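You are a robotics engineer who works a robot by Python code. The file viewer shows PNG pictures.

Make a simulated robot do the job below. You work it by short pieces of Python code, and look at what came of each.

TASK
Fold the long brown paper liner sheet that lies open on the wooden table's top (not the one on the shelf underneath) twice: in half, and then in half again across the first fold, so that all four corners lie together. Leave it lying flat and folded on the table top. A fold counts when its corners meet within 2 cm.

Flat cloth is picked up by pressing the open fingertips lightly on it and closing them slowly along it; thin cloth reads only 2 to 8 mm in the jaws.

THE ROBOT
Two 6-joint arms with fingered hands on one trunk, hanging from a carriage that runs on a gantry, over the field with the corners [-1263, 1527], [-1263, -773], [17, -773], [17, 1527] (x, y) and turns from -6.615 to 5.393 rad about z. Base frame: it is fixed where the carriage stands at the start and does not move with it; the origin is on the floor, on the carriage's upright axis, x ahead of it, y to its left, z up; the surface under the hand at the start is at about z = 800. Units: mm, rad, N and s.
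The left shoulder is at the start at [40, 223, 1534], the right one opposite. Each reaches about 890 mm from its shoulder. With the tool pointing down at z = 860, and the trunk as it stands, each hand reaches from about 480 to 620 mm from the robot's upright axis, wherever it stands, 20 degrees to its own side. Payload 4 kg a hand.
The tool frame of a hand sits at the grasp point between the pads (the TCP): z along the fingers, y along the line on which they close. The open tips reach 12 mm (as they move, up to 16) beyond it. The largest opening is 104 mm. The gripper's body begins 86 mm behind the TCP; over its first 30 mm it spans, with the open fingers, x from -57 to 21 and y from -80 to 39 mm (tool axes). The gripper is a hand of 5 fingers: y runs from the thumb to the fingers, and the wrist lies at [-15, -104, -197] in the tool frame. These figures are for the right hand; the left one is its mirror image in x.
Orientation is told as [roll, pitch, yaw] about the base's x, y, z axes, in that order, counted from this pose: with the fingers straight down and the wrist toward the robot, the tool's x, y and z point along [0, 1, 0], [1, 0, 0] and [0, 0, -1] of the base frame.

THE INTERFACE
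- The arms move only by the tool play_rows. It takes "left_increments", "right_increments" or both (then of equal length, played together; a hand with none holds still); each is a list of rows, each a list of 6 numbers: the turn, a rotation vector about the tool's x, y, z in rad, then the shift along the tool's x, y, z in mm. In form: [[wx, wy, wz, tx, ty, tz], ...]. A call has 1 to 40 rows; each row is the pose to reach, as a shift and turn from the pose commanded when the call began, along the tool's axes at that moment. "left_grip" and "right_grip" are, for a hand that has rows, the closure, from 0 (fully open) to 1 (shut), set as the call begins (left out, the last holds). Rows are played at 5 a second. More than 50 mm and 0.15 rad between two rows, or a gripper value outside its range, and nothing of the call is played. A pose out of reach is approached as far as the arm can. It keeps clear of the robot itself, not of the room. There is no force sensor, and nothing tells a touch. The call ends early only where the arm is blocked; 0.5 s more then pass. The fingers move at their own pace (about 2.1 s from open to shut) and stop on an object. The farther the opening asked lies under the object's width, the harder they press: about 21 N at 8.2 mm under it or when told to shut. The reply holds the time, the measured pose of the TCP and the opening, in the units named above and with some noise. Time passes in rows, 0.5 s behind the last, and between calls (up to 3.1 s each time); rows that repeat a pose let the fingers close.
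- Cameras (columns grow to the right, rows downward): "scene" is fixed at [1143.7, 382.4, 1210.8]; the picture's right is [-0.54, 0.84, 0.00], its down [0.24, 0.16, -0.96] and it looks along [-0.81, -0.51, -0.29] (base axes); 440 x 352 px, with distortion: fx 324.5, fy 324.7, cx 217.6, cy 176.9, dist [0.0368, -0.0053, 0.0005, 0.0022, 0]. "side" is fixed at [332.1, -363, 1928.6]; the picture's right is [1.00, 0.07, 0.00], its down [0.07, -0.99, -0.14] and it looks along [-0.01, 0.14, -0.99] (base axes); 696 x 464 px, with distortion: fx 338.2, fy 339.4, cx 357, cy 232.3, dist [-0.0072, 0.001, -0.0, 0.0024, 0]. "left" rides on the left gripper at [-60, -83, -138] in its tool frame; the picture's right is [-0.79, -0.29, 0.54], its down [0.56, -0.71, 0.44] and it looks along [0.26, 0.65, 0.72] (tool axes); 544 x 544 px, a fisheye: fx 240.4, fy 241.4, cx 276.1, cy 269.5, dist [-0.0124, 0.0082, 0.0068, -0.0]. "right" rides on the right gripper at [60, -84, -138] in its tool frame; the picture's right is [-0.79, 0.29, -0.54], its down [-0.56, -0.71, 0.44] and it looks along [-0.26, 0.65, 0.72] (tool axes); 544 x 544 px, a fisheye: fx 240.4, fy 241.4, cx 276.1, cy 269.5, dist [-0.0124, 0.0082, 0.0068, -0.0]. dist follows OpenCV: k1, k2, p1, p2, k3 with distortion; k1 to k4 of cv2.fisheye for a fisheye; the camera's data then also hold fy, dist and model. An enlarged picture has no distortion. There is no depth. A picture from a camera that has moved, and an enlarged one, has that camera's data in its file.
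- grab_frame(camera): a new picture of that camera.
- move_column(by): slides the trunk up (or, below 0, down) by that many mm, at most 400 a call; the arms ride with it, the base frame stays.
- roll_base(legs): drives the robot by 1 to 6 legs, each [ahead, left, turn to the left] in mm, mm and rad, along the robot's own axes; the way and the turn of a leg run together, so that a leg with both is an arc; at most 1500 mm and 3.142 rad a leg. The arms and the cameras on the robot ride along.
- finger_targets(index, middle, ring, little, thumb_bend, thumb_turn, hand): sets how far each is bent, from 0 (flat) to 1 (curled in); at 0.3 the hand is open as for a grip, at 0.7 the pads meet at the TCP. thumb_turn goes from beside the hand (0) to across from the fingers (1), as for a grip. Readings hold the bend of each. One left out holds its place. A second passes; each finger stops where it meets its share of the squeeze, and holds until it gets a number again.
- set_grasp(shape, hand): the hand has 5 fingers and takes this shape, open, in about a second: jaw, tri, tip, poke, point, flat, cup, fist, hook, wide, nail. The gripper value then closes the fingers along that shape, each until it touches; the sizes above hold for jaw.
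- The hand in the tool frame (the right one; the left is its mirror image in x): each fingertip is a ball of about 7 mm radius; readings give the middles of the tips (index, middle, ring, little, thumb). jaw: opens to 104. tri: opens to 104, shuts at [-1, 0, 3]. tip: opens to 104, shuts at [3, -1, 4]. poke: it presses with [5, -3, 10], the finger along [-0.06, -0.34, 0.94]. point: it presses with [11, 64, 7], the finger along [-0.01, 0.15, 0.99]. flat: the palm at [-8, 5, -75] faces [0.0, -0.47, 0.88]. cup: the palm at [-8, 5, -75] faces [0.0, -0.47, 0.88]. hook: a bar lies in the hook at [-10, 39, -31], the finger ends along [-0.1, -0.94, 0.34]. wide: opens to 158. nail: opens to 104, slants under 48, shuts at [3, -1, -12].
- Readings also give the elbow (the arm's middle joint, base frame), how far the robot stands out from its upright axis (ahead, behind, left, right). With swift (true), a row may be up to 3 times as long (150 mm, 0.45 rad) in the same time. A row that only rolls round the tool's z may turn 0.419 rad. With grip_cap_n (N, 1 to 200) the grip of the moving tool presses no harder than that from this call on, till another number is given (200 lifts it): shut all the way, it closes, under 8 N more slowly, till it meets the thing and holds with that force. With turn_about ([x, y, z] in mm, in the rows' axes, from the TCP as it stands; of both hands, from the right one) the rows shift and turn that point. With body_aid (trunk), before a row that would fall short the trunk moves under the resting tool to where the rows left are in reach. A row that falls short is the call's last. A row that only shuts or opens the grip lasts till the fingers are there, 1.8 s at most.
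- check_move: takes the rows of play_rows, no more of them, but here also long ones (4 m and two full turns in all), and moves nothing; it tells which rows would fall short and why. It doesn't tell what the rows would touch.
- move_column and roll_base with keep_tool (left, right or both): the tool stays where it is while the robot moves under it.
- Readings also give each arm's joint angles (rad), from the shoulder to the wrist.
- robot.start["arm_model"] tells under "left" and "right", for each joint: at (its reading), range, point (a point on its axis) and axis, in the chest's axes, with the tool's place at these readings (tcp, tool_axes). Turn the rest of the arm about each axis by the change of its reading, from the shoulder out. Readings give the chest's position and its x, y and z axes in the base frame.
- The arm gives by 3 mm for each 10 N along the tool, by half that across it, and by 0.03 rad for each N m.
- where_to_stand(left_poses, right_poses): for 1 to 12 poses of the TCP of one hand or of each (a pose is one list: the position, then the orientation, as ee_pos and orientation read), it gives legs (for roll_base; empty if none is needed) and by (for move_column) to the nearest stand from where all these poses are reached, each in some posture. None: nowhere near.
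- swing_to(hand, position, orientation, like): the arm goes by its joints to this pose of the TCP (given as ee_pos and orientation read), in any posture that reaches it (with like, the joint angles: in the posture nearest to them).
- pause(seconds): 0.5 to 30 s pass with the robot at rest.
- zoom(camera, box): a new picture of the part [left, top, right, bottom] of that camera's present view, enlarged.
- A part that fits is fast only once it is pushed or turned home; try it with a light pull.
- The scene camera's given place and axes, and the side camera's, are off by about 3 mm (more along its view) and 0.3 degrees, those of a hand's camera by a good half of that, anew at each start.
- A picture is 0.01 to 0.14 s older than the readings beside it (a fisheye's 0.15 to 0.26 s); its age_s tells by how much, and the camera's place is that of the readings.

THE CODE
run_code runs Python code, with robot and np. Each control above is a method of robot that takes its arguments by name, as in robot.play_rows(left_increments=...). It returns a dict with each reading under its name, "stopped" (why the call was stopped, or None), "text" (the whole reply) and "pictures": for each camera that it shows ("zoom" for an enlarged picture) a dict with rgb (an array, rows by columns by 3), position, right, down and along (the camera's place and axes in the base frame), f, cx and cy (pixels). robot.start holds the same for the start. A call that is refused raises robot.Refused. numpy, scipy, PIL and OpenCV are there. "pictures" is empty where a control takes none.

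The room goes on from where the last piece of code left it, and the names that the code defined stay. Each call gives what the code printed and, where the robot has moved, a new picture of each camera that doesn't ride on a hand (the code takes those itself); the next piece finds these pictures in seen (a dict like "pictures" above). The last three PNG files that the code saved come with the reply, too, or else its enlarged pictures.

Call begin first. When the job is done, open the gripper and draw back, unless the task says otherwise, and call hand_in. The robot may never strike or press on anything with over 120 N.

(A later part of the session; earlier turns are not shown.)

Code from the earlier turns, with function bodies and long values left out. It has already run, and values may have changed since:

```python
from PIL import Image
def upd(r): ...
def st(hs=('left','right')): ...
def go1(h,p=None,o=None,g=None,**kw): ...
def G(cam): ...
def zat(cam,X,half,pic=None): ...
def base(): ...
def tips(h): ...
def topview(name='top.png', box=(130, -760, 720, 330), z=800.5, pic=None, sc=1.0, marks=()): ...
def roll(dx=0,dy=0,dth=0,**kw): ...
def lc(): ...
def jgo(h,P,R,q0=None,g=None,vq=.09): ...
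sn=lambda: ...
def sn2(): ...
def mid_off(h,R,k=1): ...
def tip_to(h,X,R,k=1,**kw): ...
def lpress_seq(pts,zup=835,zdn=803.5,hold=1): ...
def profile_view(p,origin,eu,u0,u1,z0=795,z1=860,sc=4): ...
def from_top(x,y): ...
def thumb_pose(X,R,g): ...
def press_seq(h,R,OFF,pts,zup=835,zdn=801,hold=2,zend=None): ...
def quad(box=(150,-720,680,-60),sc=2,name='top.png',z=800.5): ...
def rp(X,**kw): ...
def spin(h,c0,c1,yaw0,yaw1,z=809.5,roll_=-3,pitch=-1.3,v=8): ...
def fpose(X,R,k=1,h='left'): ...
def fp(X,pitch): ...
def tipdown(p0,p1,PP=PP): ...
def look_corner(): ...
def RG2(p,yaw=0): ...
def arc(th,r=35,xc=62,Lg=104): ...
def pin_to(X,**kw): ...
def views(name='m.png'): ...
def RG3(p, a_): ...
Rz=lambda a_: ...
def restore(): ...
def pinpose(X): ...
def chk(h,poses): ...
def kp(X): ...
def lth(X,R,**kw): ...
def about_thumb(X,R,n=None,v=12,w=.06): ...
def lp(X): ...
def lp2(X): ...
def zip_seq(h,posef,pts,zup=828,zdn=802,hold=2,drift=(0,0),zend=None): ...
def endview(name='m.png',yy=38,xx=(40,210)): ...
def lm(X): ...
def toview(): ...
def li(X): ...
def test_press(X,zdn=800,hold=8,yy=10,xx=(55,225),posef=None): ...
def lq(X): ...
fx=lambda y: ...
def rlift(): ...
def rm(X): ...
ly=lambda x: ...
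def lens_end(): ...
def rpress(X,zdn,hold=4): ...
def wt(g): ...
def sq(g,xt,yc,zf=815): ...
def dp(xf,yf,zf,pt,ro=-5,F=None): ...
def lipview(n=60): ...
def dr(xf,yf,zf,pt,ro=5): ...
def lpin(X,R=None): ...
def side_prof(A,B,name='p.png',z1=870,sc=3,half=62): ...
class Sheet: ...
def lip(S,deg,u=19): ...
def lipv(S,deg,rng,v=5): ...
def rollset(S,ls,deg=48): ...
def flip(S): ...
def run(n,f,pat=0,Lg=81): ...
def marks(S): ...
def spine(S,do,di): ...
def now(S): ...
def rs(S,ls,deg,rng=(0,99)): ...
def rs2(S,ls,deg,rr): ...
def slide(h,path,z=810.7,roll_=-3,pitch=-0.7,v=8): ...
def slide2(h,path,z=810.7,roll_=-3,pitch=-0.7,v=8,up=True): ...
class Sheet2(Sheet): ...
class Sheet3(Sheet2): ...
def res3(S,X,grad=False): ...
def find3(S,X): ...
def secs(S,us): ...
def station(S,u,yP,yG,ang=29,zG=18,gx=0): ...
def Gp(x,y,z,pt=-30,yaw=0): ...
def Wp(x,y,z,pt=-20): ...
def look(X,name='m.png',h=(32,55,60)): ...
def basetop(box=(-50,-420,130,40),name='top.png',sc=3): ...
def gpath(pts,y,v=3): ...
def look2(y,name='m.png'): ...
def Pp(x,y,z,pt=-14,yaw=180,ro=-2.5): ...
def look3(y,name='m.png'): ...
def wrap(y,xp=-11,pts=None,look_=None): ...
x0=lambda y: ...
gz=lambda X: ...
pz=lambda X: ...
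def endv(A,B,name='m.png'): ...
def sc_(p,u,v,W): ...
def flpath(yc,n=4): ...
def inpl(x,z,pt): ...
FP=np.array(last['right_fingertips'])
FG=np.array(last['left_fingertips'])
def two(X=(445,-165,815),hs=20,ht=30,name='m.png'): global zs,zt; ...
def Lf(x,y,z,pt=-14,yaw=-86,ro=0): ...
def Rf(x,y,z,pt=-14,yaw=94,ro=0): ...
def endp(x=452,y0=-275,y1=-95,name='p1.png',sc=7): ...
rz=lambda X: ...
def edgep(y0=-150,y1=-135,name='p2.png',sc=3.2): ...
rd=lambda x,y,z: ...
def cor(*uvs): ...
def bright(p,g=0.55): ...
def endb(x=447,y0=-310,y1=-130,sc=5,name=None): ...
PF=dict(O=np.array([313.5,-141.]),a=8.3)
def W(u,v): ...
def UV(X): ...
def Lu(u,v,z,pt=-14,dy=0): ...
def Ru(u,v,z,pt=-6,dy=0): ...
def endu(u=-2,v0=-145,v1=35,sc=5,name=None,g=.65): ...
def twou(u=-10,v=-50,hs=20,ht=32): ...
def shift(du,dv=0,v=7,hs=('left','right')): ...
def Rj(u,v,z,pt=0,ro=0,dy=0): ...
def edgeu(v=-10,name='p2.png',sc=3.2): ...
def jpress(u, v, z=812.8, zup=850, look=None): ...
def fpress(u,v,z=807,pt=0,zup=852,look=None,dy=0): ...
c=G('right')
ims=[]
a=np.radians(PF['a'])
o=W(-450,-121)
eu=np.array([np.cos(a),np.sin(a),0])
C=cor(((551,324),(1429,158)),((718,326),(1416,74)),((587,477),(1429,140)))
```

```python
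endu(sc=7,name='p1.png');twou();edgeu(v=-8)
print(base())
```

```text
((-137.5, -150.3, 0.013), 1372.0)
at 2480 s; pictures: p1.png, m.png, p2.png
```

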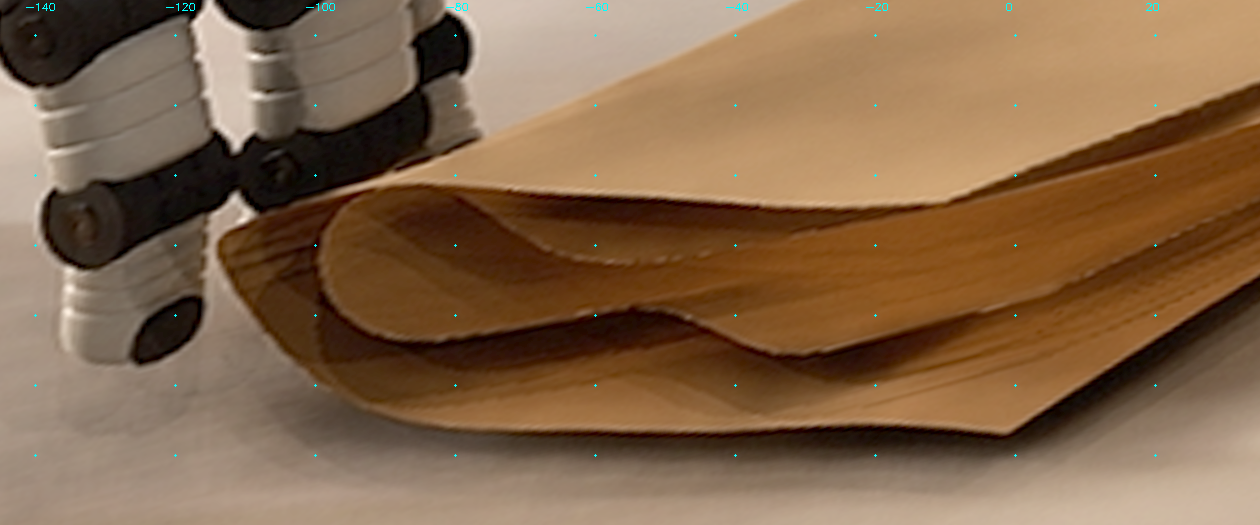

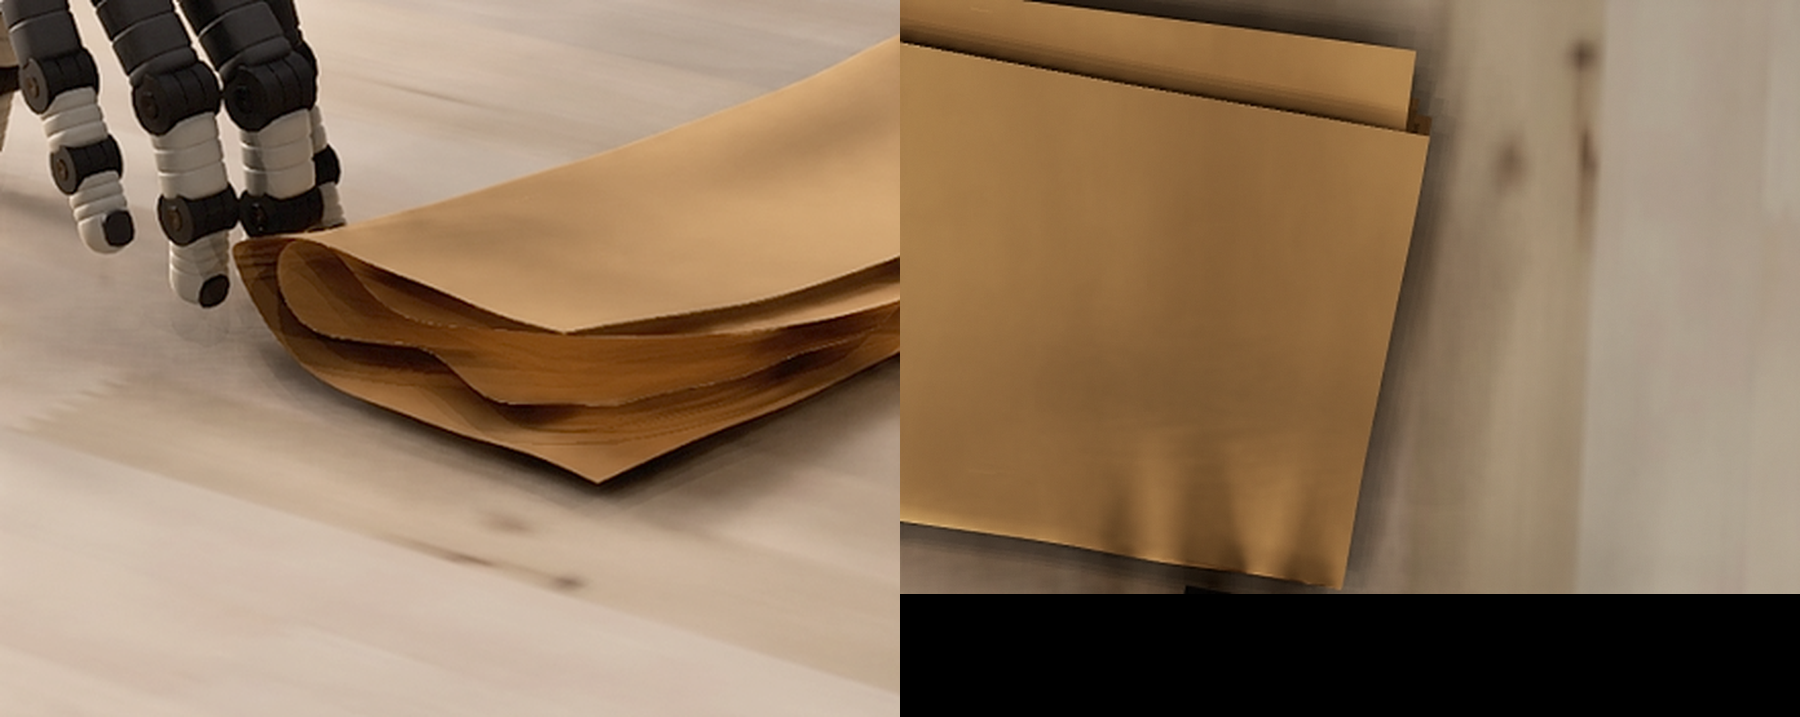

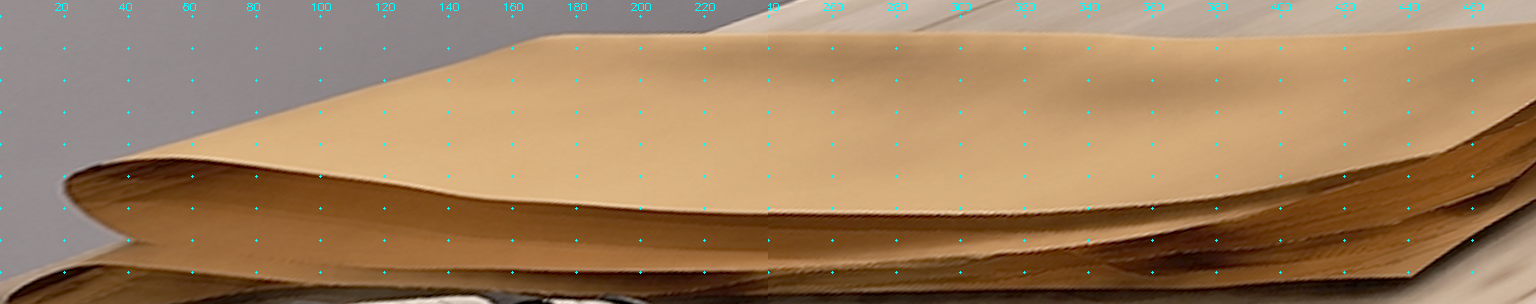

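```python
go1('right',*Rj(-45,-205,850),v=10)
r=roll(85,0,0,keep_tool='both');print(r['stopped'],base());st()
print(chk('left',[Lu(-28,60,850),Lu(-28,20,815),Lu(-28,-98,806),Lu(40,-98,806),Lu(-215,20,815),Lu(-215,-60,815)]))
print(chk('right',[Rj(-45,-185,814)]))
print(FG,FP)
```

```text
None ((-46.6, -148.2, 0.012), 1372.6)
left [366.1  78.3 834.1] [-0.004 -0.241 -1.499] w 95.7 err [0. 0. 0.] q [0.122, 0.291, 0.0, 1.543, 1.178, -1.59, -1.463]
right [ 359.7 -351.8  850.8] [ 0.003 -0.001  1.466] w 103.1 err [0. 0. 0.] q [0.068, 0.131, 0.0, 1.763, 0.78, -1.693, -1.304]
left hand would fall short: row 3, 4, 6 (row 3: the arm would meet the robot's body; short by 11.0 mm and 0.0 rad; another posture of the arm reaches the last pose; with body_aid the robot looks for a place from which the rows are in reach)
left fingertips at the last pose, as now bent (base frame): [[182.0, -179.0, 817.0], [205.0, -193.0, 816.0], [231.0, -187.0, 818.0], [258.0, -165.0, 824.0], [162.0, -132.0, 829.0]]
every row is in reach
right fingertips at the last pose, as now bent (base frame): [[356.0, -278.0, 809.0], [377.0, -277.0, 809.0], [398.0, -280.0, 813.0], [421.0, -286.0, 831.0], [355.0, -394.0, 811.0]]
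[[-15.2  95.8 -25.1]
 [  9.9 105.4 -20.5]
 [ 35.   97.4 -23.2]
 [ 59.6  75.4 -36. ]
 [-40.7  55.6 -47. ]] [[ 14.6  96.  -24.4]
 [ -9.5 107.  -19.2]
 [-34.7  97.5 -24. ]
 [-58.8  75.2 -36.2]
 [ 39.4  56.9 -46.5]]
at 2483 s; pictures: scene, side
```

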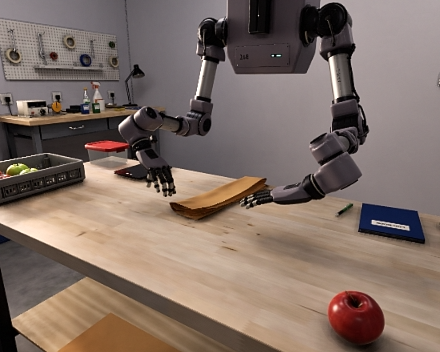

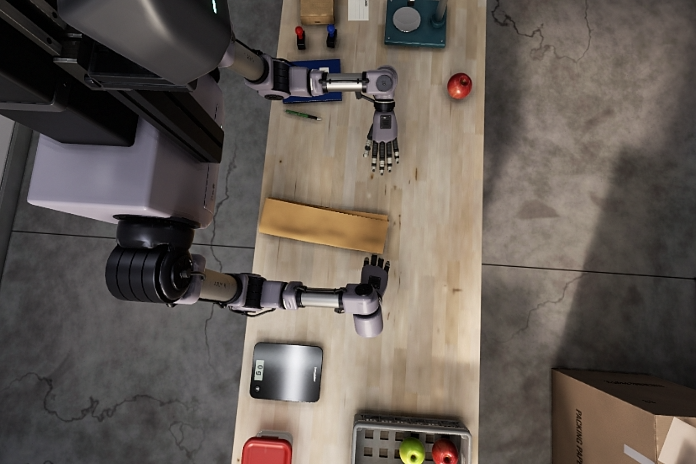

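```python
r=roll(-10,-55,0,keep_tool='both');print(r['stopped'],base());st()
print(chk('left',[Lu(-28,60,850),Lu(-28,20,815),Lu(-28,-98,806),Lu(40,-98,806),Lu(70,-98,830)]))
print(chk('left',[Lu(-215,60,850),Lu(-215,20,815),Lu(-215,-40,815),Lu(-28,-40,815)]))
print(chk('right',[Rj(-45,-185,814),Rj(-45,-170,850)]))
```

```text
None ((-61.5, -202.4, 0.01), 1373.1)
left [366.2  78.4 834.2] [-0.004 -0.241 -1.499] w 95.7 err [0. 0. 0.] q [0.182, 0.403, 0.0, 1.414, 1.285, -1.595, -1.541]
right [ 360.2 -351.7  851. ] [ 0.003 -0.001  1.466] w 103.1 err [0. 0. 0.] q [0.101, -0.044, 0.0, 1.73, 0.606, -1.716, -1.326]
left hand would fall short: row 4, 5 (row 4: the arm is stretched; short by 16.0 mm and 0.0 rad; the last pose is in reach with the trunk moved by -150.0 mm; with body_aid the robot looks for a place from which the rows are in reach)
left fingertips at the last pose, as now bent (base frame): [[461.0, -246.0, 833.0], [485.0, -260.0, 831.0], [510.0, -254.0, 833.0], [537.0, -232.0, 840.0], [442.0, -199.0, 845.0]]
every row is in reach
left fingertips at the last pose, as now bent (base frame): [[370.0, -179.0, 817.0], [393.0, -192.0, 816.0], [419.0, -187.0, 818.0], [446.0, -164.0, 824.0], [350.0, -131.0, 830.0]]
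every row is in reach
right fingertips at the last pose, as now bent (base frame): [[357.0, -263.0, 845.0], [378.0, -262.0, 845.0], [399.0, -265.0, 849.0], [423.0, -271.0, 867.0], [356.0, -379.0, 847.0]]
at 2485 s; pictures: scene, side
```

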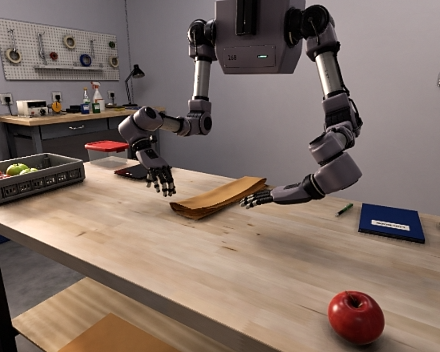

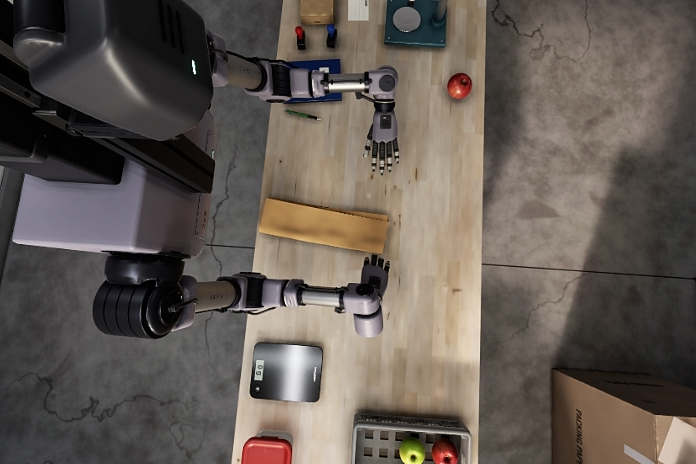

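```python
r=roll(50,0,0,keep_tool='both');print(r['stopped'],base())
print(chk('left',[Lu(-28,60,850),Lu(-28,20,815),Lu(-28,-98,806),Lu(40,-98,806),Lu(60,-98,830)]))
go1('right',*Rj(-45,-203,814),v=8)
go1('right',*Rj(-45,-188,814),v=4)
go1('left',*Lu(-120,40,850),v=20)
go1('left',*Lu(-120,-4,850),v=12)
print(UV(tips('left')).tolist(),UV(tips('right')).tolist())
edgeu(v=-10);twou(u=-90,v=-30,hs=30,ht=45)
```

```text
None ((-11.0, -202.7, 0.004), 1373.2)
every row is in reach
left fingertips at the last pose, as now bent (base frame): [[450.0, -246.0, 832.0], [473.0, -260.0, 830.0], [499.0, -254.0, 832.0], [526.0, -232.0, 838.0], [430.0, -199.0, 844.0]]
[[-144.8, 4.7, 850.2], [-120.6, -5.5, 849.3], [-96.0, 2.3, 850.5], [-70.7, 27.0, 856.9], [-170.8, 50.2, 862.6]] [[-55.0, -133.1, 810.1], [-34.6, -129.6, 809.5], [-13.9, -130.2, 814.4], [11.0, -134.4, 832.0], [-44.2, -248.2, 811.5]]
at 2493 s; pictures: scene, side, p2.png, m.png
```

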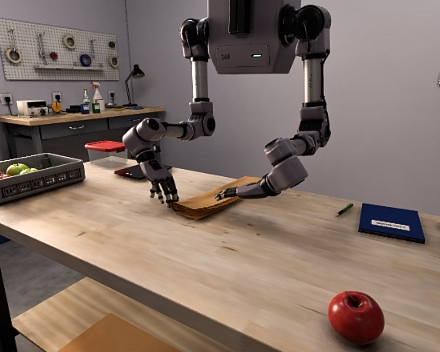

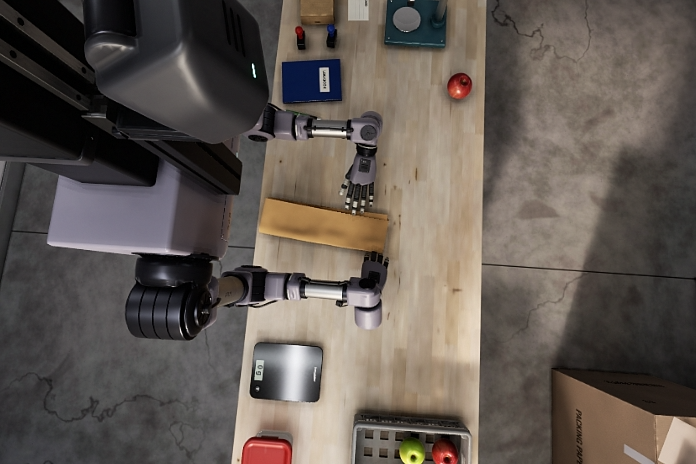

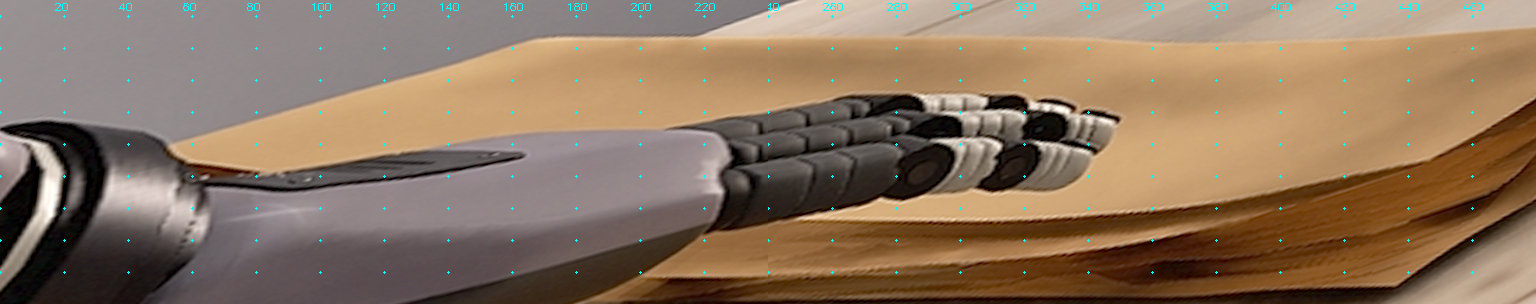

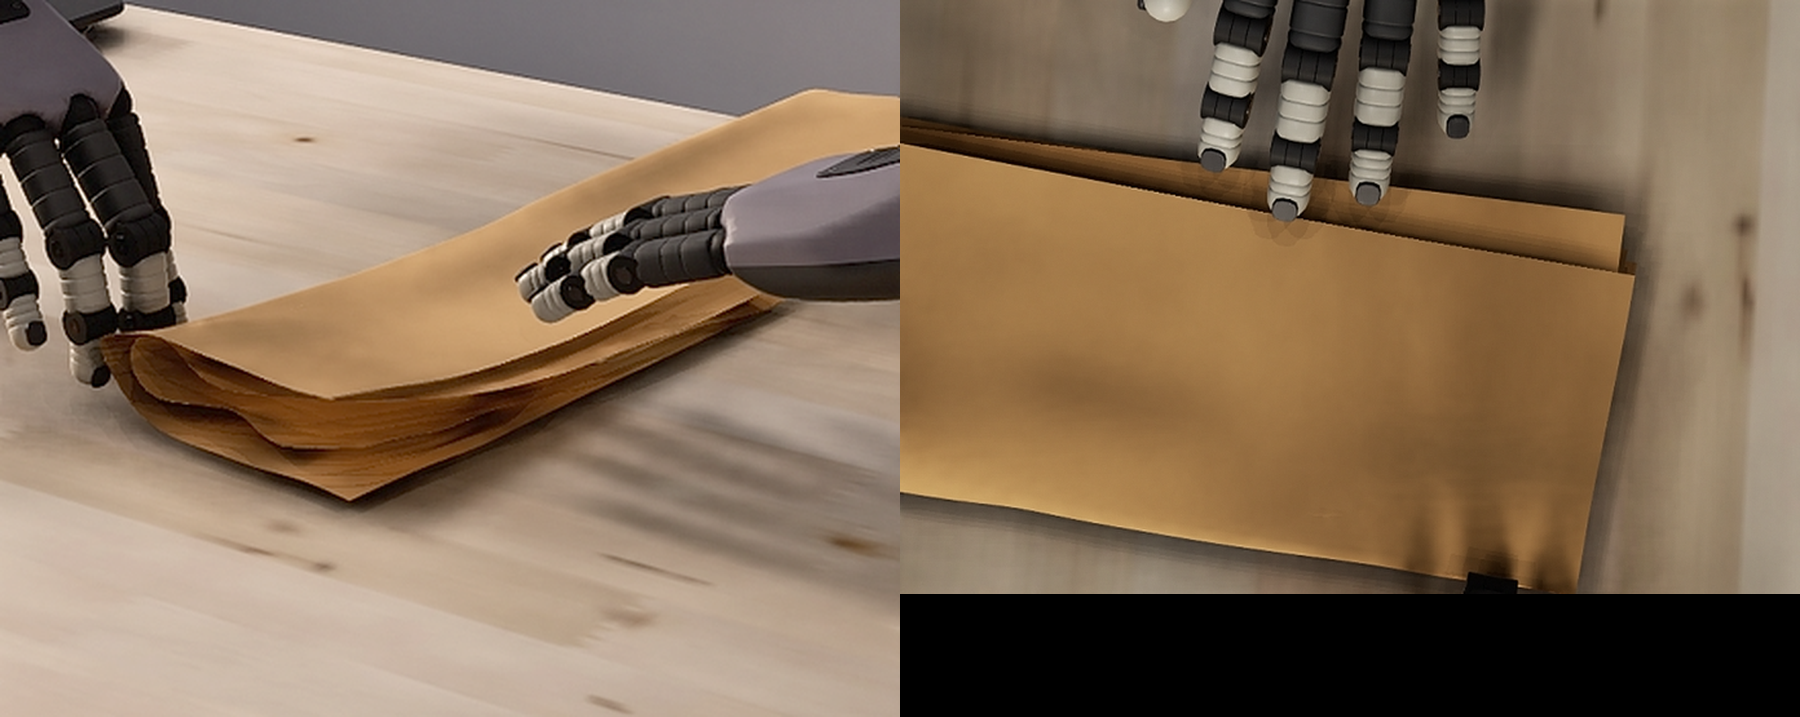

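```python
go1('left',*Lu(-240,22,850),v=20)
go1('left',*Lu(-240,22,822),v=8)
go1('left',*Lu(-240,18,815),v=4)
print(UV(tips('left')).tolist())
edgeu(v=-5);twou(u=-240,v=-20,hs=24,ht=40)
```

```text
[[-264.0, 27.1, 816.0], [-239.8, 17.0, 815.1], [-215.2, 24.7, 816.3], [-189.9, 49.4, 822.7], [-290.0, 72.7, 828.4]]
at 2497 s; pictures: scene, side, p2.png, m.png
```

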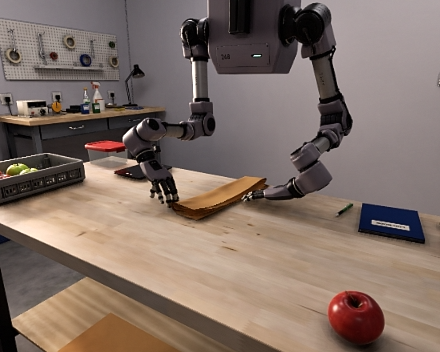

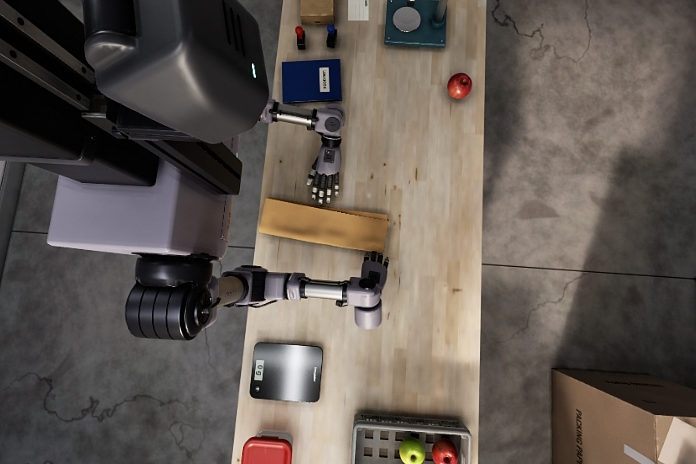

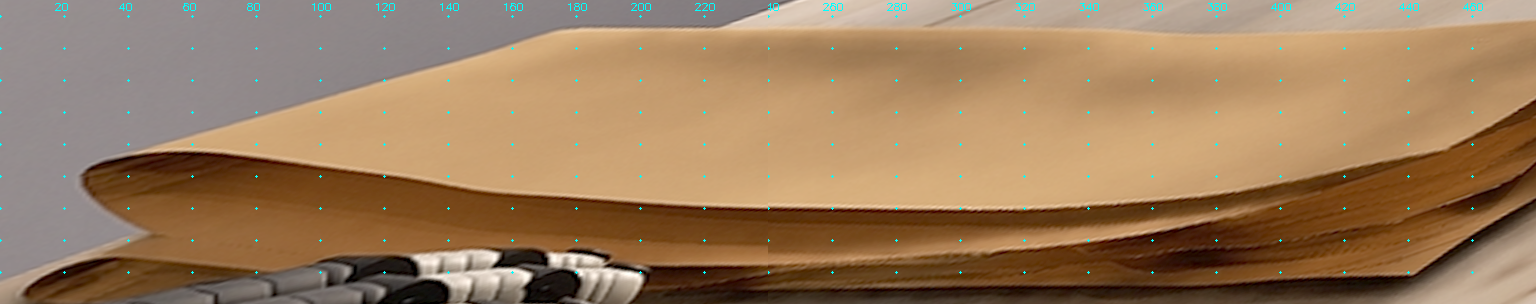

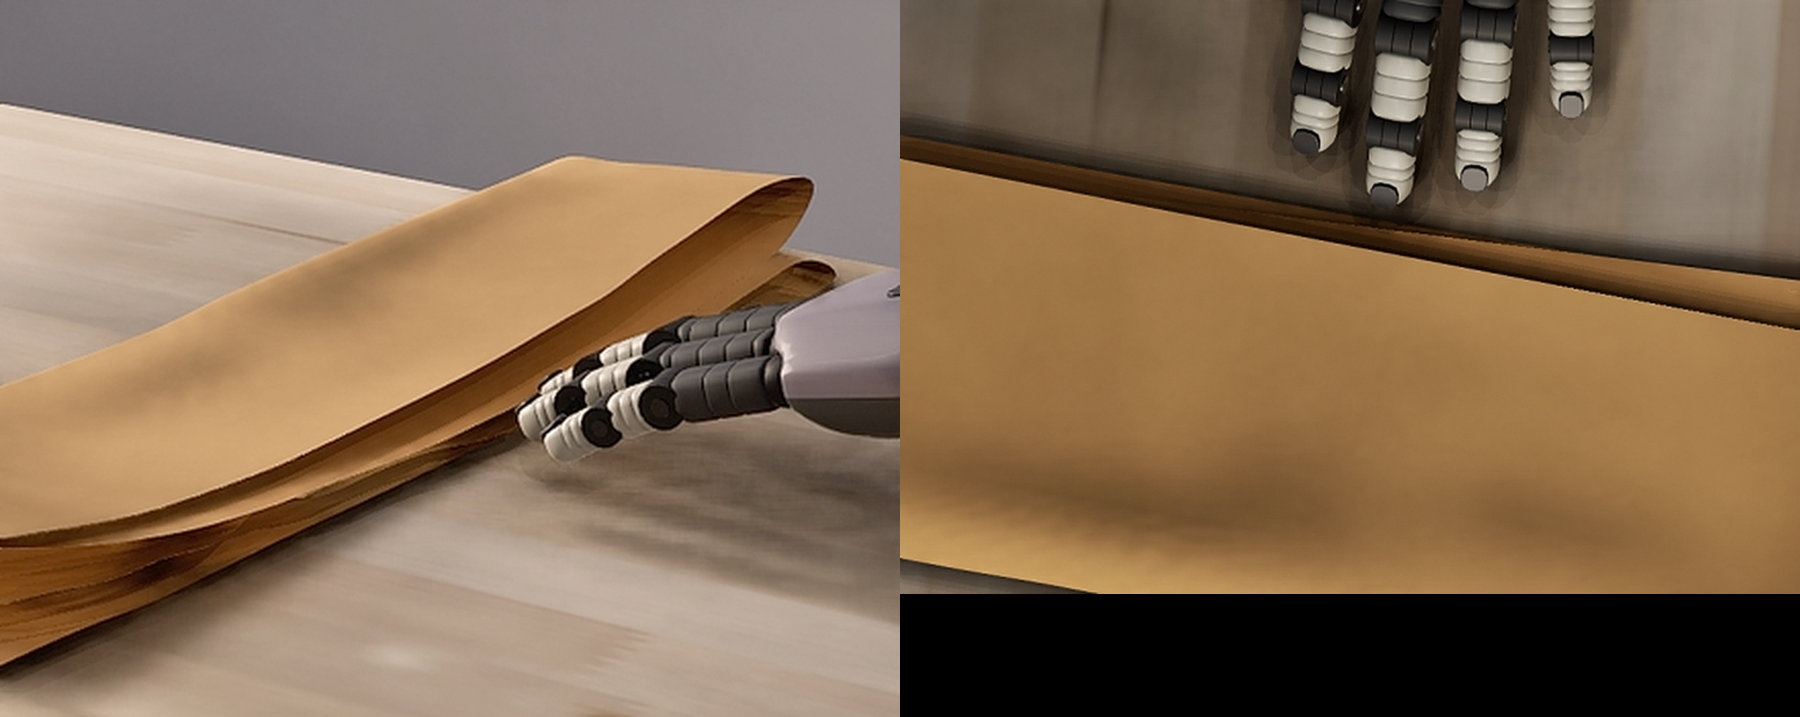

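```python
go1('left',*Lu(-240,8,812.5),v=3)
go1('left',*Lu(-240,-8,812.5),v=3)
go1('left',*Lu(-240,-24,814),v=3)
print(UV(tips('left')).tolist())
edgeu(v=-5);twou(u=-240,v=-20,hs=24,ht=40)
```

```text
[[-264.1, -15.3, 816.2], [-239.8, -25.5, 815.3], [-215.2, -17.7, 816.4], [-190.0, 7.0, 822.9], [-290.0, 30.3, 828.5]]
at 2501 s; pictures: scene, side, p2.png, m.png
```

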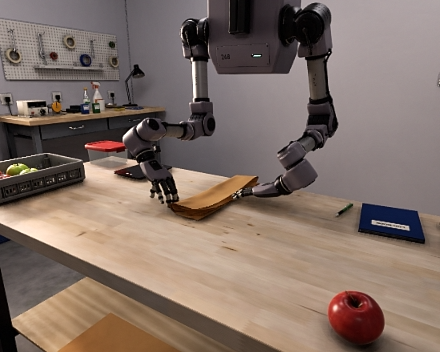

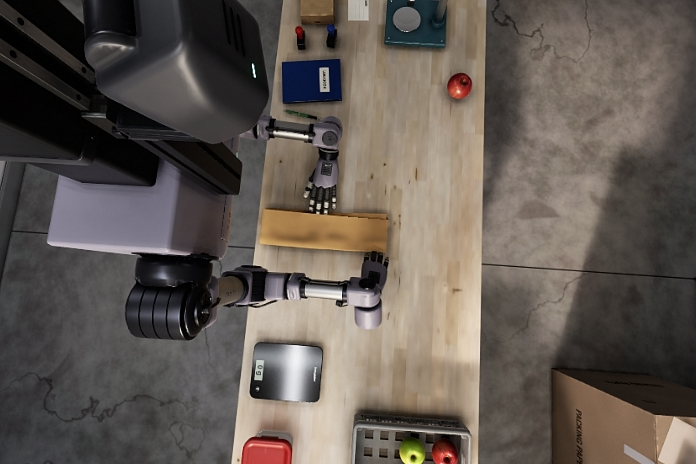

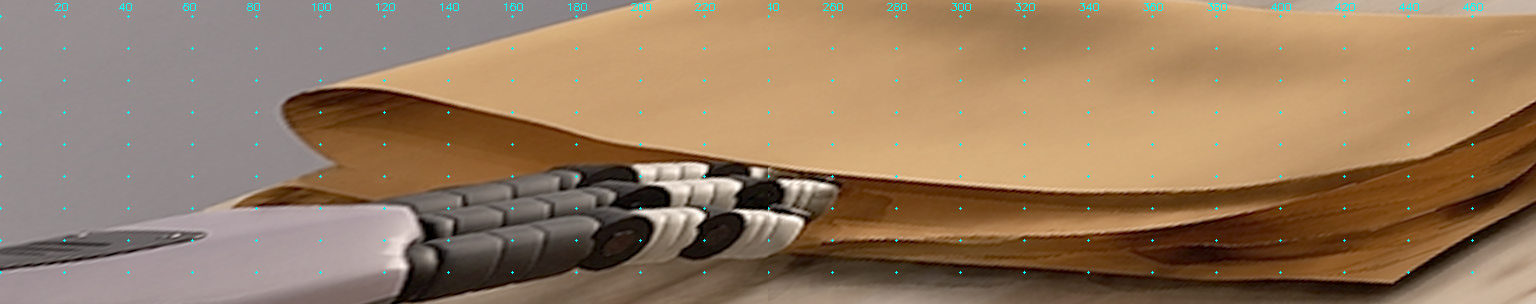

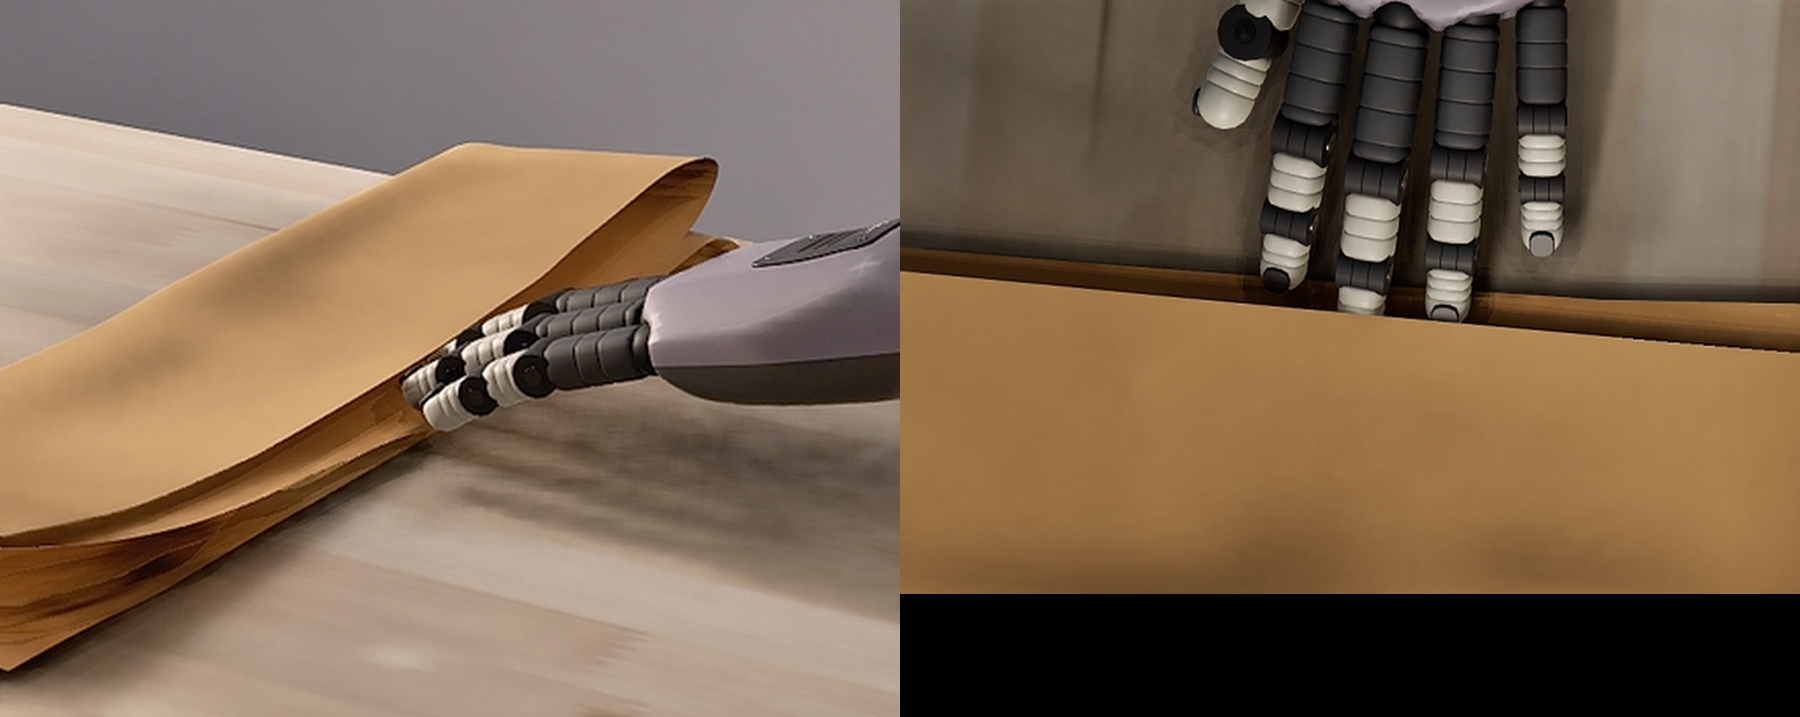

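```python
topview('top.png',box=(-40,-330,520,-70),z=810,sc=2.6);twou()
```

```text
at 2501 s; pictures: top.png, m.png
```

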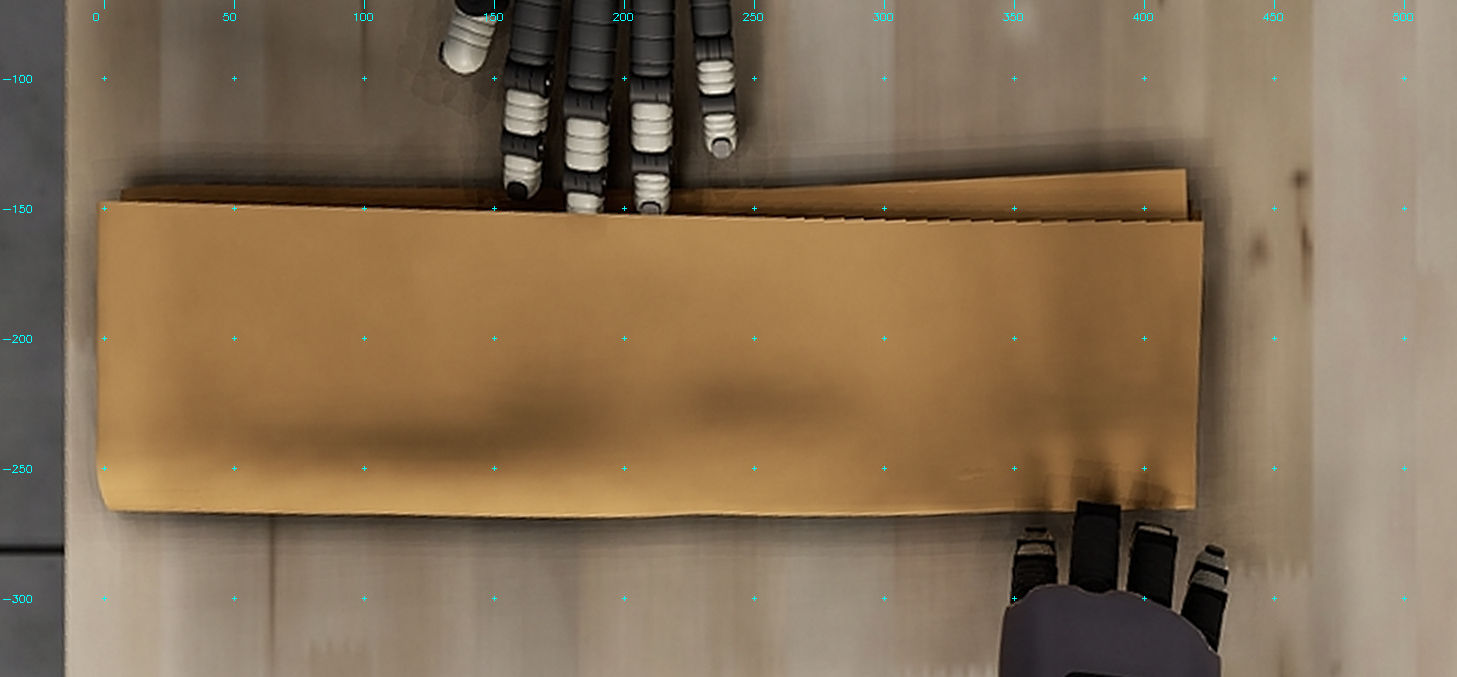

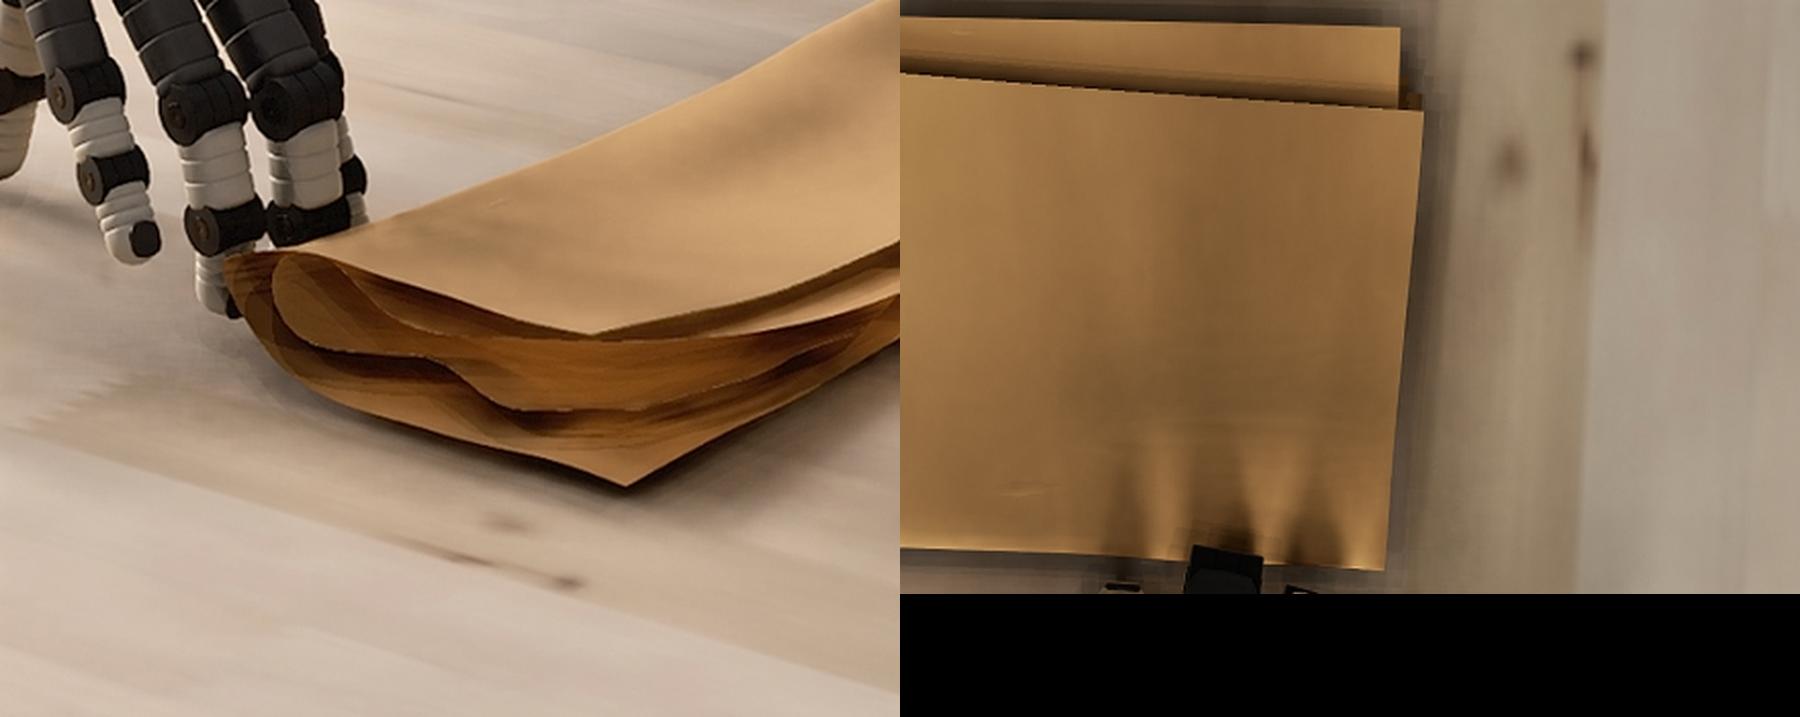

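```python
cor(((626,486),(1423,95)),((594,334),(1423,111)))
PF['O']=np.array([423.3,-150.]);PF['a']=-1.5
print(UV(tips('left')).tolist())
go1('left',*Lu(-236,-14,821),v=3)
go1('left',*Lu(-200,-24,823),v=5)
print(UV(tips('left')).tolist())
topview('top.png',box=(-40,-330,520,-70),z=810,sc=2.6);edgeu(v=-5);
```

```text
[ 422.2 -149.1  804. ] [1. 1.]
[ 419.7 -159.   836.5] [1.1 1.1]
[[ 0. 34.]
 [34.  0.]]
[[-263.3, 0.8, 816.2], [-239.9, -11.3, 815.3], [-214.8, -5.5, 816.4], [-187.7, 17.1, 822.9], [-285.5, 48.3, 828.5]]
[[-225.6, -15.3, 823.7], [-201.4, -25.5, 822.7], [-176.8, -17.9, 823.7], [-151.4, 6.7, 829.9], [-251.2, 30.5, 836.1]]
at 2505 s; pictures: scene, side, top.png, p2.png
```

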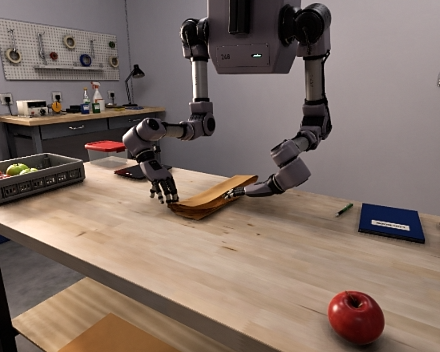

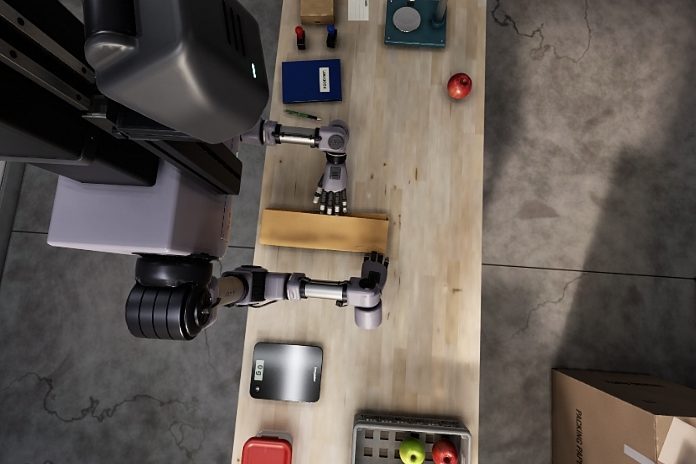

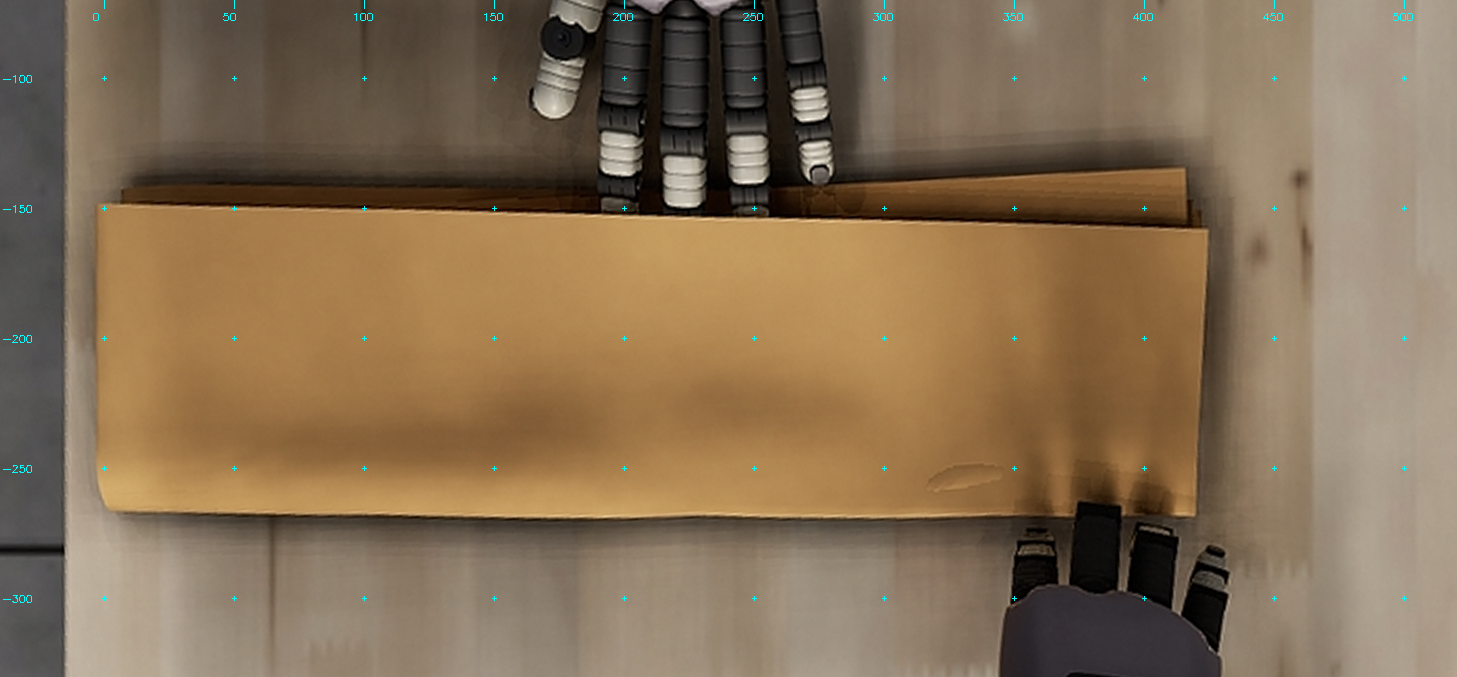

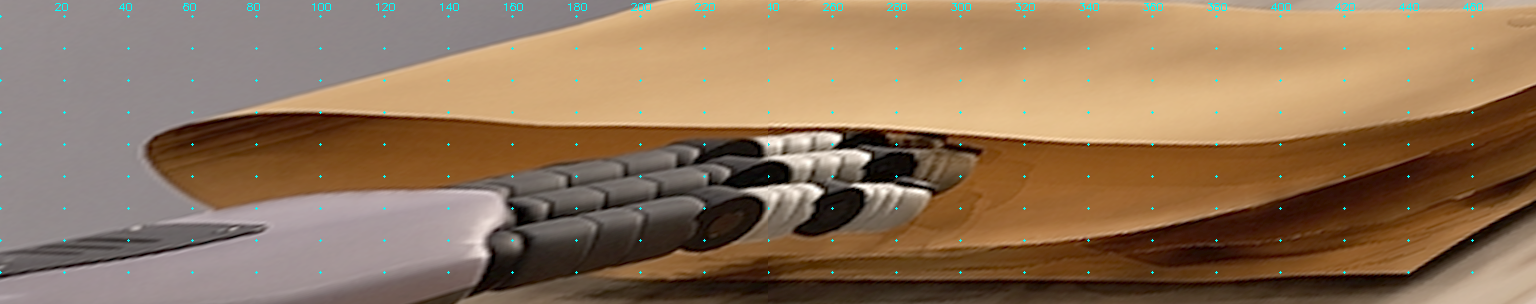

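```python
go1('left',*Lu(-190,-48,825),v=4)
go1('left',*Lu(-110,-50,828),v=6)
a=edgeu(v=-5,name=None)
go1('left',*Lu(-35,-52,832),v=6)
print(UV(tips('left')).tolist())
Image.fromarray(a).save('p2.png');endu(sc=7,name='p1.png');twou()
```

```text
[[-59.3, -45.1, 833.0], [-35.1, -55.4, 831.9], [-10.4, -47.8, 832.8], [15.0, -23.2, 839.0], [-84.8, 0.6, 845.4]]
at 2513 s; pictures: scene, side, p2.png, p1.png, m.png
```

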